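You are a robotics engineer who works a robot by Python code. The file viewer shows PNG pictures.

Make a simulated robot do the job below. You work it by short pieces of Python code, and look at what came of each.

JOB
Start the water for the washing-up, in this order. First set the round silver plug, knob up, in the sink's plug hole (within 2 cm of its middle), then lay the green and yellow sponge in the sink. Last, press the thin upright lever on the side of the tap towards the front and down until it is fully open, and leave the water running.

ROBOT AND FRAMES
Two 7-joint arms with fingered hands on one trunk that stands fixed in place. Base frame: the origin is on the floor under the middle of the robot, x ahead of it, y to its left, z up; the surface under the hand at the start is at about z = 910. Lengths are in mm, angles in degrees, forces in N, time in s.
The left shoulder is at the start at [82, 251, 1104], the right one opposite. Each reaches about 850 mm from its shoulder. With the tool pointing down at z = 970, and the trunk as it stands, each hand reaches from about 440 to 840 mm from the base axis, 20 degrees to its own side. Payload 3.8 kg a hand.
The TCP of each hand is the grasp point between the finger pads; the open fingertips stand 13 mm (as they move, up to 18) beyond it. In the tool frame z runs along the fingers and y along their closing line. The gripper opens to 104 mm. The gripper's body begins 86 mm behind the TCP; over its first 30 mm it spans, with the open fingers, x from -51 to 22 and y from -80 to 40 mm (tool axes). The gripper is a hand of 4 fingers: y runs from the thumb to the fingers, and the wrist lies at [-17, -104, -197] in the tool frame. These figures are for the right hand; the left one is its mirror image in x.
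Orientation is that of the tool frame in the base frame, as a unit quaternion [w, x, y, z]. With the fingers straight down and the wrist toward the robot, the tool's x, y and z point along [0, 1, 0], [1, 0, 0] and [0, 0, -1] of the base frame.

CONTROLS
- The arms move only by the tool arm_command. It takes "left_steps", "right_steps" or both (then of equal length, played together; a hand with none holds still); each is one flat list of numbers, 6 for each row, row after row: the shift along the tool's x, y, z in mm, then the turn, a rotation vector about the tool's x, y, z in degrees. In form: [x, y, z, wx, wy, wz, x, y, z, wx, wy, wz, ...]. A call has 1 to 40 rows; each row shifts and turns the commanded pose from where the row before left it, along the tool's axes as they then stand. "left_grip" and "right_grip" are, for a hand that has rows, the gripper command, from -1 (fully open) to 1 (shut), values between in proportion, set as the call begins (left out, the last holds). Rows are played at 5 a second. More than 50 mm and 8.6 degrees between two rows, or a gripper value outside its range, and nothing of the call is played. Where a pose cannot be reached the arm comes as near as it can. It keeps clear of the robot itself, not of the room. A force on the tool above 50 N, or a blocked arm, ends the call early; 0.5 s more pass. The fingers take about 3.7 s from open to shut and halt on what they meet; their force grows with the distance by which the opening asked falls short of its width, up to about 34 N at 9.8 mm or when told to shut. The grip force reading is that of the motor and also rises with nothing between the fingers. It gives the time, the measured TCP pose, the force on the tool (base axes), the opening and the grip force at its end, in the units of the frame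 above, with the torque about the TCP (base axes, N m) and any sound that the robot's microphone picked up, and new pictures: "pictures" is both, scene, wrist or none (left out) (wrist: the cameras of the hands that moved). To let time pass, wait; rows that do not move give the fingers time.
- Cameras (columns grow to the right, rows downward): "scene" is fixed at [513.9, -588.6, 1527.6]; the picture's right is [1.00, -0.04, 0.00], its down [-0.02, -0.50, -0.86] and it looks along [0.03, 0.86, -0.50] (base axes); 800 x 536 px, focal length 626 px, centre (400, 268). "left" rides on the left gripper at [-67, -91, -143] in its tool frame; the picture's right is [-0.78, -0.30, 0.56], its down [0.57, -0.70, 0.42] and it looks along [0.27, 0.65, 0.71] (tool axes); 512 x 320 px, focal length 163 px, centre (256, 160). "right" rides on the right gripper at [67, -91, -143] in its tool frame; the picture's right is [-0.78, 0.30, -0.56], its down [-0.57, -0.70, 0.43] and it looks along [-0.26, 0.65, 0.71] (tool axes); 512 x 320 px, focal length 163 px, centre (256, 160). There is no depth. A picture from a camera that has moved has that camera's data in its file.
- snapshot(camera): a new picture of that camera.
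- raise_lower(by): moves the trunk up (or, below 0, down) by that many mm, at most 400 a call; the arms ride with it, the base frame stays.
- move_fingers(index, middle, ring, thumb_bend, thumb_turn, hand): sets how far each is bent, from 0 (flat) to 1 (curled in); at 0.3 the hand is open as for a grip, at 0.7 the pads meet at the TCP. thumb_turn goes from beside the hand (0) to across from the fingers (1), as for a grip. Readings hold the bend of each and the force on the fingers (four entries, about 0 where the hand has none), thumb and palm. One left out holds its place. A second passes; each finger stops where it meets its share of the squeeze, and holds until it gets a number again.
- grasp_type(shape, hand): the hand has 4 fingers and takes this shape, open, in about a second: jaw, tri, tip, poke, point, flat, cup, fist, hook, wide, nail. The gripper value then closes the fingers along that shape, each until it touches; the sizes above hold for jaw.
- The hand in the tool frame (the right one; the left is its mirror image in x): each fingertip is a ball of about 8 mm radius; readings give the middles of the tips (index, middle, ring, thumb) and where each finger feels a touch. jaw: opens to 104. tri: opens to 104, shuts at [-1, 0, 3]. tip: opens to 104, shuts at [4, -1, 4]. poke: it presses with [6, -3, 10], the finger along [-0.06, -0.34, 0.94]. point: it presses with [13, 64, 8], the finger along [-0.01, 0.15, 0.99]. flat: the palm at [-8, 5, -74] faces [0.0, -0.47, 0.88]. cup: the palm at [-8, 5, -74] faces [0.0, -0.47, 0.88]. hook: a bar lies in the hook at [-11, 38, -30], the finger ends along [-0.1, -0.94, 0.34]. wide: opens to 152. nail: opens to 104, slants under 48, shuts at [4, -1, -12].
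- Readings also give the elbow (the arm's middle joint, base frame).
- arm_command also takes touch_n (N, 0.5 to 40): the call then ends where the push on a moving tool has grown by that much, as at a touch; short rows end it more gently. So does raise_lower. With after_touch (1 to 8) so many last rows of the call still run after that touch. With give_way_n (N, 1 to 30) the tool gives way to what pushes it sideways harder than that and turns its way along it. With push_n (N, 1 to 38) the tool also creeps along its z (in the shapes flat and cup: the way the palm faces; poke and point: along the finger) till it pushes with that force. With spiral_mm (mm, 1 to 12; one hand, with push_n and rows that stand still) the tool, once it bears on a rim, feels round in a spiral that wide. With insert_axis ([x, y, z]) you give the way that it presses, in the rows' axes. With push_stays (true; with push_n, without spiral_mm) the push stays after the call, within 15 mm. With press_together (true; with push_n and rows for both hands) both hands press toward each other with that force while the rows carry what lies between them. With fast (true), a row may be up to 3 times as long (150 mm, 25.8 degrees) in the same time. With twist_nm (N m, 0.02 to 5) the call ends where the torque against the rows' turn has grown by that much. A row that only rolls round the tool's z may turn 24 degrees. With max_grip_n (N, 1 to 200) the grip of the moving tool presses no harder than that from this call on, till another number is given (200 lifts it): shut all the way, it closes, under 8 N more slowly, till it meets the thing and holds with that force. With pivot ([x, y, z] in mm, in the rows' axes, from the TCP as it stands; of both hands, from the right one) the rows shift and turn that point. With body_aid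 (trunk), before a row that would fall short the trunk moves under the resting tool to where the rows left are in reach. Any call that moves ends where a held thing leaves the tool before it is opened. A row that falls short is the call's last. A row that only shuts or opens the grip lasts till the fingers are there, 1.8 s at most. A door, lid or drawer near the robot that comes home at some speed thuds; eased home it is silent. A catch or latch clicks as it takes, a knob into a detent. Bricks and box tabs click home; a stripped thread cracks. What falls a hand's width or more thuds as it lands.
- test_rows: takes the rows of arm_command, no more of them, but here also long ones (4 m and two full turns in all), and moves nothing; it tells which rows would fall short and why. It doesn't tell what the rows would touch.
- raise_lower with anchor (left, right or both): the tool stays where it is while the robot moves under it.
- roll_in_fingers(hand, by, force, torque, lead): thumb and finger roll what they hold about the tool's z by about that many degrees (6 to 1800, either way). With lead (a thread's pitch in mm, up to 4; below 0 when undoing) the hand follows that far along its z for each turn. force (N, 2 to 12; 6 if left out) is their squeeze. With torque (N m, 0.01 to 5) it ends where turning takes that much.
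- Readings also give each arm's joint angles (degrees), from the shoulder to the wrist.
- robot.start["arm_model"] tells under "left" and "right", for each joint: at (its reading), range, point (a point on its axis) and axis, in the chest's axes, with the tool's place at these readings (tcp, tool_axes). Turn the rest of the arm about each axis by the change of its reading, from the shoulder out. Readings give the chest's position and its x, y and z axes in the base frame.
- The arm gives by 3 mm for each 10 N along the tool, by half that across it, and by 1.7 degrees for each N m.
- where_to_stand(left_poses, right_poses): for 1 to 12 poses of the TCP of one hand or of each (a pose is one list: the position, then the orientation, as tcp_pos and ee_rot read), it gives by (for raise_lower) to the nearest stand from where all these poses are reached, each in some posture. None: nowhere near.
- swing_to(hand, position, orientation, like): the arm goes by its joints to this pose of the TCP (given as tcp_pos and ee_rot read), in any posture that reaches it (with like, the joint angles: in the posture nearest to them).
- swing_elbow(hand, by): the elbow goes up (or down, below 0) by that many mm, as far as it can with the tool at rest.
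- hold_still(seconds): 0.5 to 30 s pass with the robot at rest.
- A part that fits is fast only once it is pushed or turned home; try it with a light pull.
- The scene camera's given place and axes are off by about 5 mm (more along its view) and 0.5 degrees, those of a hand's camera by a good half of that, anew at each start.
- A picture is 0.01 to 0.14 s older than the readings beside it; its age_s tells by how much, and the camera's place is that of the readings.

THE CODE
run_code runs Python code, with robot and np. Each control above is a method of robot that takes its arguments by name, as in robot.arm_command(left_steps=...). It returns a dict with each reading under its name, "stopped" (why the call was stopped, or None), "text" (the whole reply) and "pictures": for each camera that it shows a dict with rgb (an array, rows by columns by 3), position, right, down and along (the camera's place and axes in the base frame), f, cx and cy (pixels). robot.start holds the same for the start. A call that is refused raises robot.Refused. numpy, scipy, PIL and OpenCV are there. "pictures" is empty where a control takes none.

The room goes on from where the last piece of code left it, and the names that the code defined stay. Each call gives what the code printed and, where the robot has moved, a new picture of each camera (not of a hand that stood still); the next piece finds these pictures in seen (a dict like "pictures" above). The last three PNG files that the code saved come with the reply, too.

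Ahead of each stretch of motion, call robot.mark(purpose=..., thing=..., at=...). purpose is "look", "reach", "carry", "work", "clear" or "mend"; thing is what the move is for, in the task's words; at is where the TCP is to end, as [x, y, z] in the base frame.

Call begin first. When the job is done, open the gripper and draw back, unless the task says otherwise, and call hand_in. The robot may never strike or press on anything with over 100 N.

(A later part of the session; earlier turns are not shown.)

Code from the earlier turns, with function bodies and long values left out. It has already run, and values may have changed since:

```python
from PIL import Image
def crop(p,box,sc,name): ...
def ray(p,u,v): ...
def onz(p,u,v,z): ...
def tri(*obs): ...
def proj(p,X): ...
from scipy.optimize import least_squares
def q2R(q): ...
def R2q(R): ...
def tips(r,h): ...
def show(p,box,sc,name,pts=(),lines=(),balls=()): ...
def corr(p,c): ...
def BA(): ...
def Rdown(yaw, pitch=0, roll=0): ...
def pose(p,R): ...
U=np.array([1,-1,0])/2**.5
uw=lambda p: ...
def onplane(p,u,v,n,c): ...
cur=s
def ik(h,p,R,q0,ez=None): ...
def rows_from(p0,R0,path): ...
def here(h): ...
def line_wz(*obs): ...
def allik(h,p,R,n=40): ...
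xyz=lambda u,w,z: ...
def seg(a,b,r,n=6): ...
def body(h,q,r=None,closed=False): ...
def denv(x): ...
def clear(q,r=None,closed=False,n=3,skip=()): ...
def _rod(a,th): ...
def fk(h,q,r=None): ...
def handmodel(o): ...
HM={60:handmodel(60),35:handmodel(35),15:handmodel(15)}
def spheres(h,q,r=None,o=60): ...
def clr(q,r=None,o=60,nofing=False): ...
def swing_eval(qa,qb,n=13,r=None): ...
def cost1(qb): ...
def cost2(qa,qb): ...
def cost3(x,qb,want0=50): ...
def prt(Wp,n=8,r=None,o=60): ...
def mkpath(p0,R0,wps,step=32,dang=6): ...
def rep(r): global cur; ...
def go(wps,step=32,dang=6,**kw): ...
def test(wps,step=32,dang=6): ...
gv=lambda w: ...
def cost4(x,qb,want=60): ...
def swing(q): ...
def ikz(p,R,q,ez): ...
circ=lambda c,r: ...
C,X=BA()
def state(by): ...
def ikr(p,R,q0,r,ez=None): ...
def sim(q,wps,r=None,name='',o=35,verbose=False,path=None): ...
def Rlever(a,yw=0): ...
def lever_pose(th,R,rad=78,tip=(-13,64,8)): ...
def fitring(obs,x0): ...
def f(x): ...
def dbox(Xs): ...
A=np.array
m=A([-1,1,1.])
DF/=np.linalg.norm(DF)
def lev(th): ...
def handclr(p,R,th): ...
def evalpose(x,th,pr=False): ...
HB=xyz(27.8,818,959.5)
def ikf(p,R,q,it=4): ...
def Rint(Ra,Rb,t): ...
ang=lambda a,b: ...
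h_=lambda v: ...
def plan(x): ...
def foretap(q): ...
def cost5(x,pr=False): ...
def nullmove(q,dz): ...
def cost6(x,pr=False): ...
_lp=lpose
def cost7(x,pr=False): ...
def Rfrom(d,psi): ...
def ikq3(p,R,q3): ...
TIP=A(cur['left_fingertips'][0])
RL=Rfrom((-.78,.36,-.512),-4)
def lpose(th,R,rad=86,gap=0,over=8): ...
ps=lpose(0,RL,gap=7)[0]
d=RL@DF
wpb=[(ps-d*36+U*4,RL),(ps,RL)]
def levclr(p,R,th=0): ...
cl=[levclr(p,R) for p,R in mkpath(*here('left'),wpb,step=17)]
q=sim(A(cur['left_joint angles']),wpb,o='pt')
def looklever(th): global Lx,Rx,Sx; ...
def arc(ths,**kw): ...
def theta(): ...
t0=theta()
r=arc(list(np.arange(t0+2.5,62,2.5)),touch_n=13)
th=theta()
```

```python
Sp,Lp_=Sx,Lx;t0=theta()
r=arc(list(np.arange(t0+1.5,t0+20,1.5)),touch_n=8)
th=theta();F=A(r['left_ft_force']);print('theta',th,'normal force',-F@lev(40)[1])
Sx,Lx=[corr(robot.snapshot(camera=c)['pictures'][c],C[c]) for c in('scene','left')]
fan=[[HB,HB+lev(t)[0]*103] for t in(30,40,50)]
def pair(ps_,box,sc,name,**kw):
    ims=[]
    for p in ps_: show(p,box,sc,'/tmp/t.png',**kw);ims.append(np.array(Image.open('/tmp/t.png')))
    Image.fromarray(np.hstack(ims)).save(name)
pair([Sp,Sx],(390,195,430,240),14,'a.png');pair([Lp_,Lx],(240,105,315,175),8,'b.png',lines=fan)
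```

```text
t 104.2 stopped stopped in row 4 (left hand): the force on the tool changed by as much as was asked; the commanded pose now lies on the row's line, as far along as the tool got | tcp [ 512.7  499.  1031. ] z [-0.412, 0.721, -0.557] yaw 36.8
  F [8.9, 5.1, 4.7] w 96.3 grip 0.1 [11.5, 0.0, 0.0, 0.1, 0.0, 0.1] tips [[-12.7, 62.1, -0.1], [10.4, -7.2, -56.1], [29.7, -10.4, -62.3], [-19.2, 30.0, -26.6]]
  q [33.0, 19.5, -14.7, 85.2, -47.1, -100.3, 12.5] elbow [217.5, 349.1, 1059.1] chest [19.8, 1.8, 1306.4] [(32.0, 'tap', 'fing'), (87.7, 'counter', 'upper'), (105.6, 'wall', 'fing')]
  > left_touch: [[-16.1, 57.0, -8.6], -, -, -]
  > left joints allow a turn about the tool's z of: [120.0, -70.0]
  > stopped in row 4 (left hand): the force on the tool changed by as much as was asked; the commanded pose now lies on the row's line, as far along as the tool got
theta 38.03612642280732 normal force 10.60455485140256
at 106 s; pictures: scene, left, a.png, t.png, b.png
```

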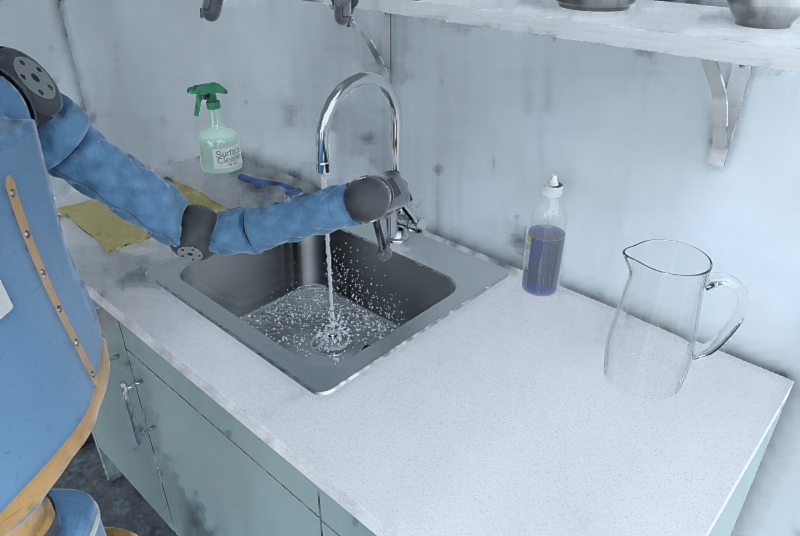

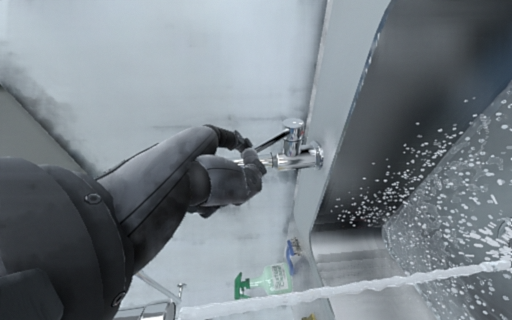

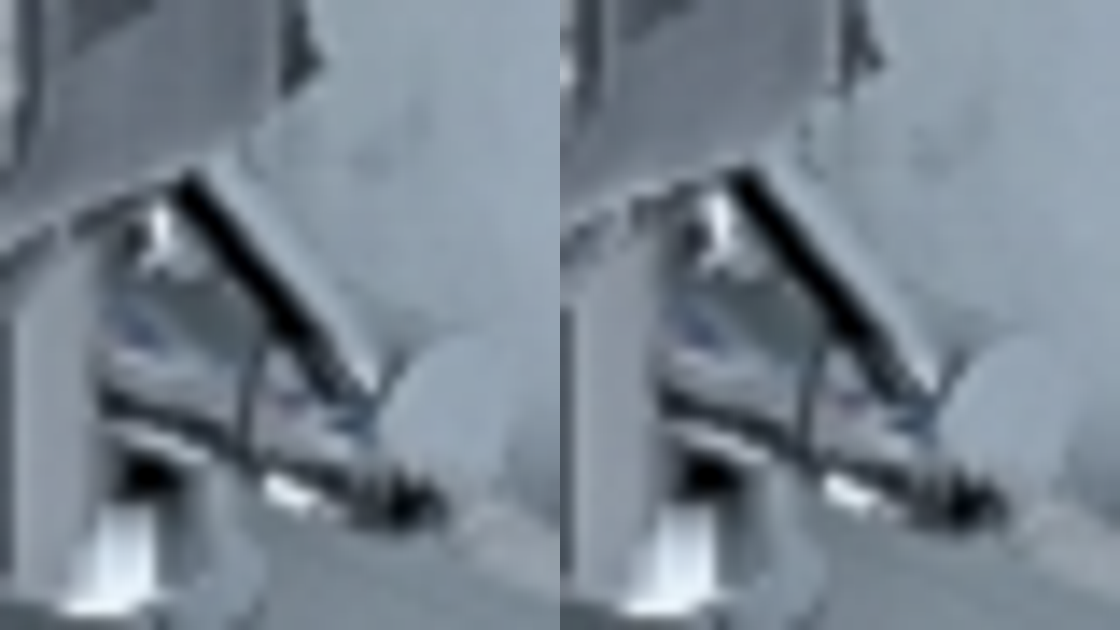

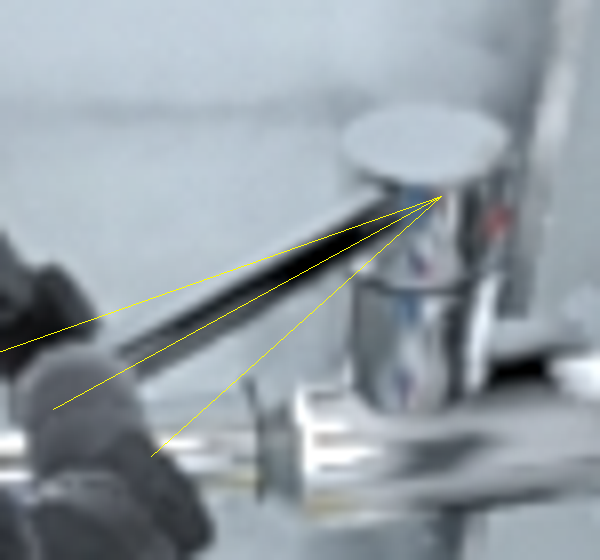

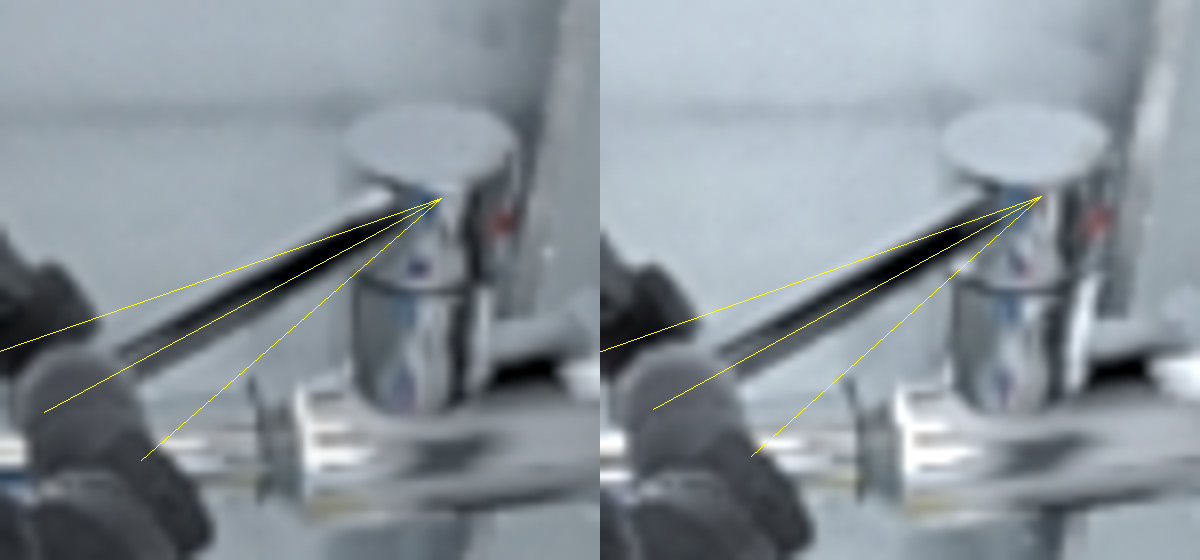

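```python
p,R=here('left');d=R@DF;a,t=lev(40)
wpc=[(p-t*7-d*2,R),(p-t*11-d*42,R),(xyz(200,620,1105),Rint(R,Rdown(0,15),.6))]
path=[(p-t*4,R),wpc[0]]+mkpath(*wpc[0],wpc[1:],step=28)
cl=[levclr(pp,RR,40) for pp,RR in path];print(levclr(p,R,40),cl)
q=A(cur['left_joint angles']);mn=999
for pp,RR in path:
    q,e=ikf(pp,RR,q);mn=min(mn,foretap(q),min(v for v,k,_ in clr(q,o='pt') if k!='tap'))
print(mn,q,clr(q)[:2])
if mn>35 and min(cl[2:])[0]>0:
    robot.mark(purpose='clear',thing='thin upright lever on the side of the tap',at=[float(x) for x in wpc[-1][0]])
    r=rep(robot.arm_command(left_steps=rows_from(p,R,path)))
    if r['stopped'] is None: rep(robot.grasp_type(shape='jaw',hand='left'))
    Sf,Rf=[corr(robot.snapshot(camera=c)['pictures'][c],C[c]) for c in('scene','right')]
    pair([Sx,Sf],(385,185,430,240),12,'a.png');crop(Rf,(0,60,200,250),5,'b.png');crop(Sf,(270,280,410,380),7,'c.png')
```

```text
(2.0, 'curled') [(-0.4, 'curled'), (0.2, 'curled'), (9.0, 'curled'), (18.8, 'fing'), (34.2, 'fing'), (57.2, 'fing'), (82.7, 'fing'), (109.2, 'fing'), (134.4, 'curled'), (153.9, 'curled'), (173.8, 'curled'), (188.9, 'curled'), (196.0, 'curled')]
72.4413506085115 [  39.9    3.2  -10.2  103.1  -25.4 -100.6    3.6] [(99.0, 'counter', 'upper'), (142.5, 'bottle', 'fing')]
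t 110.1 stopped None | tcp [ 577.8  294.9 1099.3] z [0.023, 0.391, -0.92] yaw 14.4
  F [0.4, -0.9, 1.1] w 96.3 grip 0.2 [0.0, 0.1, 0.0, 0.0, 0.0, 0.0] tips [[-12.7, 62.1, -0.1], [10.4, -7.2, -56.1], [29.7, -10.4, -62.3], [-19.2, 30.0, -26.6]]
  q [39.9, 2.0, -9.5, 102.9, -26.4, -101.6, 2.4] elbow [255.2, 257.9, 1068.1] chest [17.7, 0.5, 1306.5] [(99.6, 'counter', 'upper'), (148.5, 'bottle', 'fing'), (152.0, 'shelf', 'fore')]
  > left joints allow a turn about the tool's z of: [150.0, -120.0]
t 111.3 stopped None | tcp [ 577.9  295.  1099.4] z [0.023, 0.391, -0.92] yaw 14.4
  F [0.0, 0.3, 0.2] w 92.4 grip 0.1 [0.0, 0.0, 0.0, 0.0, 0.0, 0.0] tips [[-11.9, 57.2, 3.4], [11.0, 52.1, 4.0], [33.6, 52.0, 3.2], [-1.5, -55.9, 1.7]]
  q [39.9, 2.0, -9.5, 102.9, -26.4, -101.6, 2.4] elbow [255.2, 257.9, 1068.1] chest [17.8, 0.5, 1306.5] [(99.6, 'counter', 'upper'), (148.4, 'bottle', 'fing'), (152.0, 'shelf', 'fore')]
at 113 s; pictures: scene, left, a.png, b.png, c.png
```

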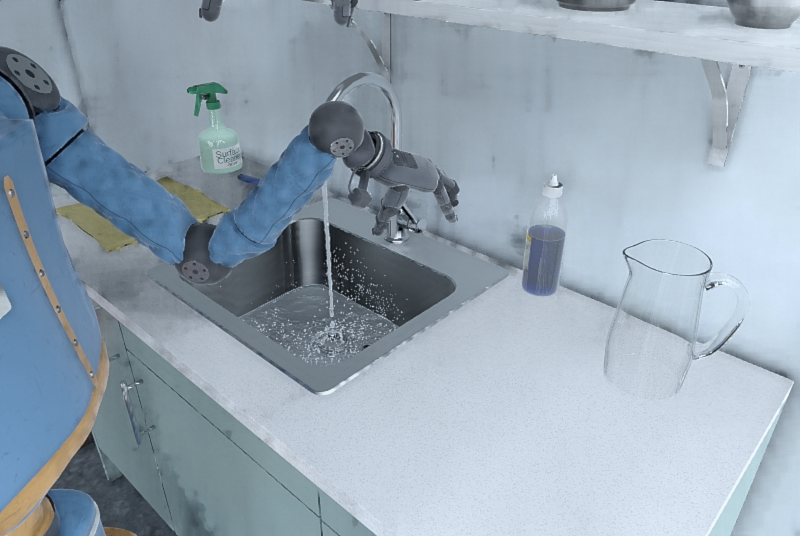

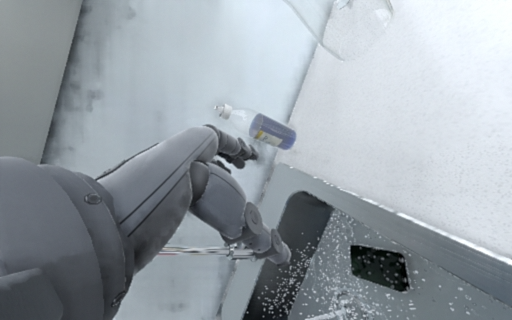

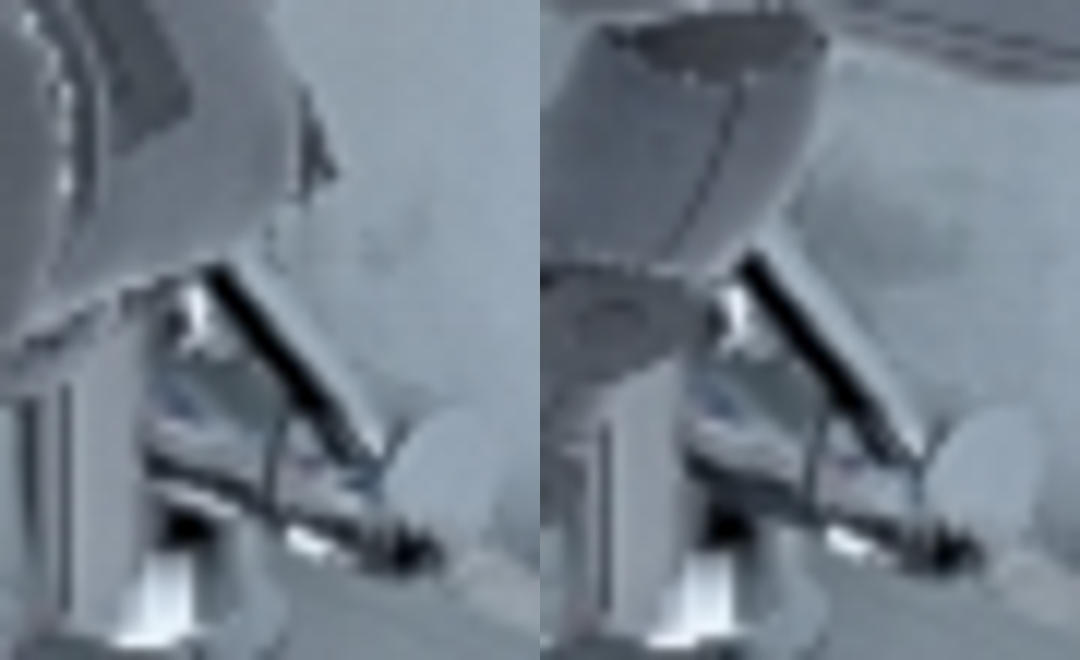

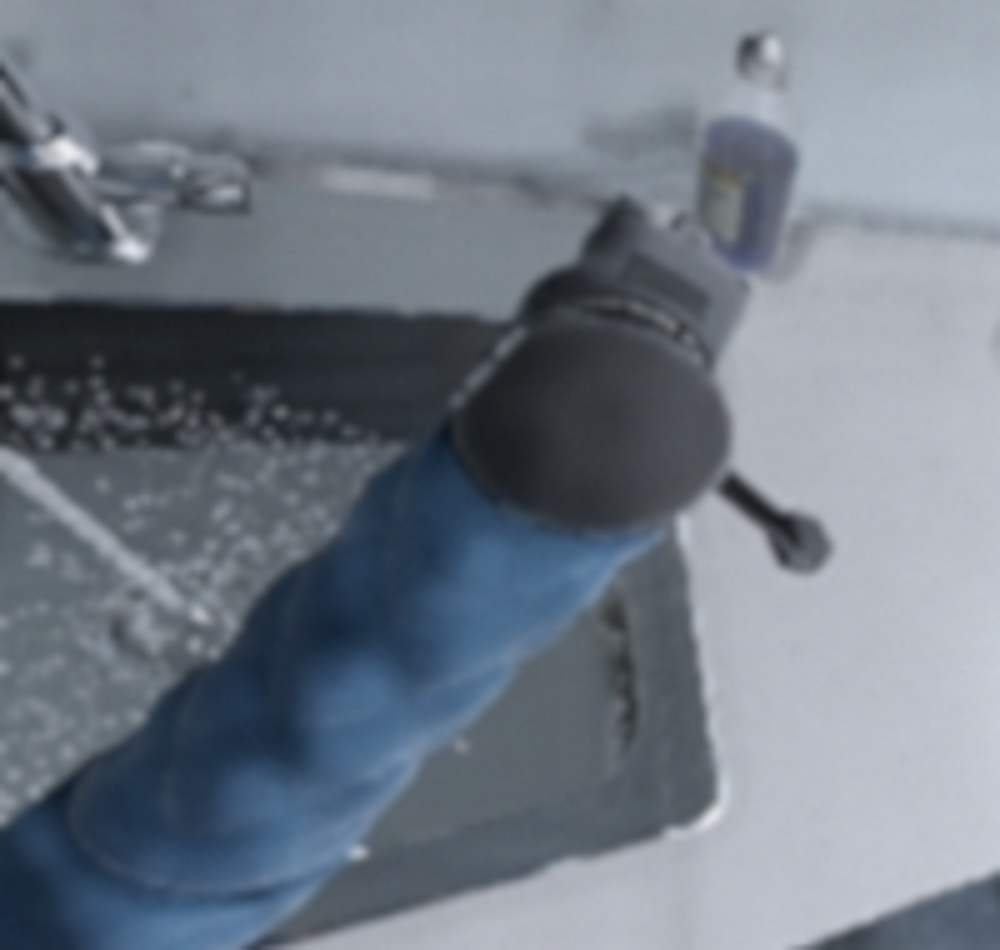

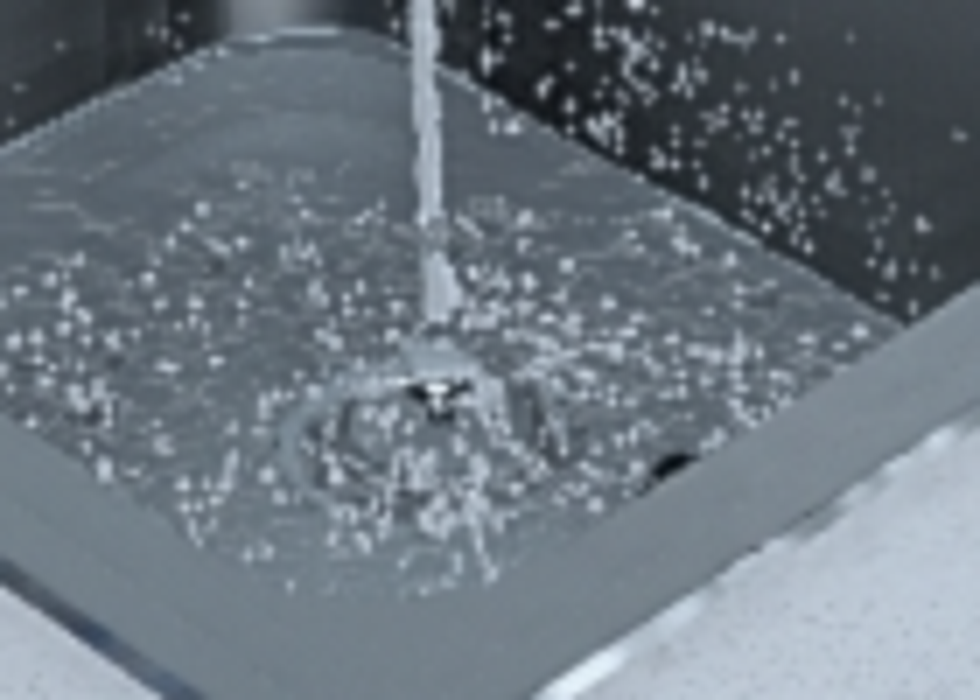

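Request:
hand_in()

```text
Handed in.
```

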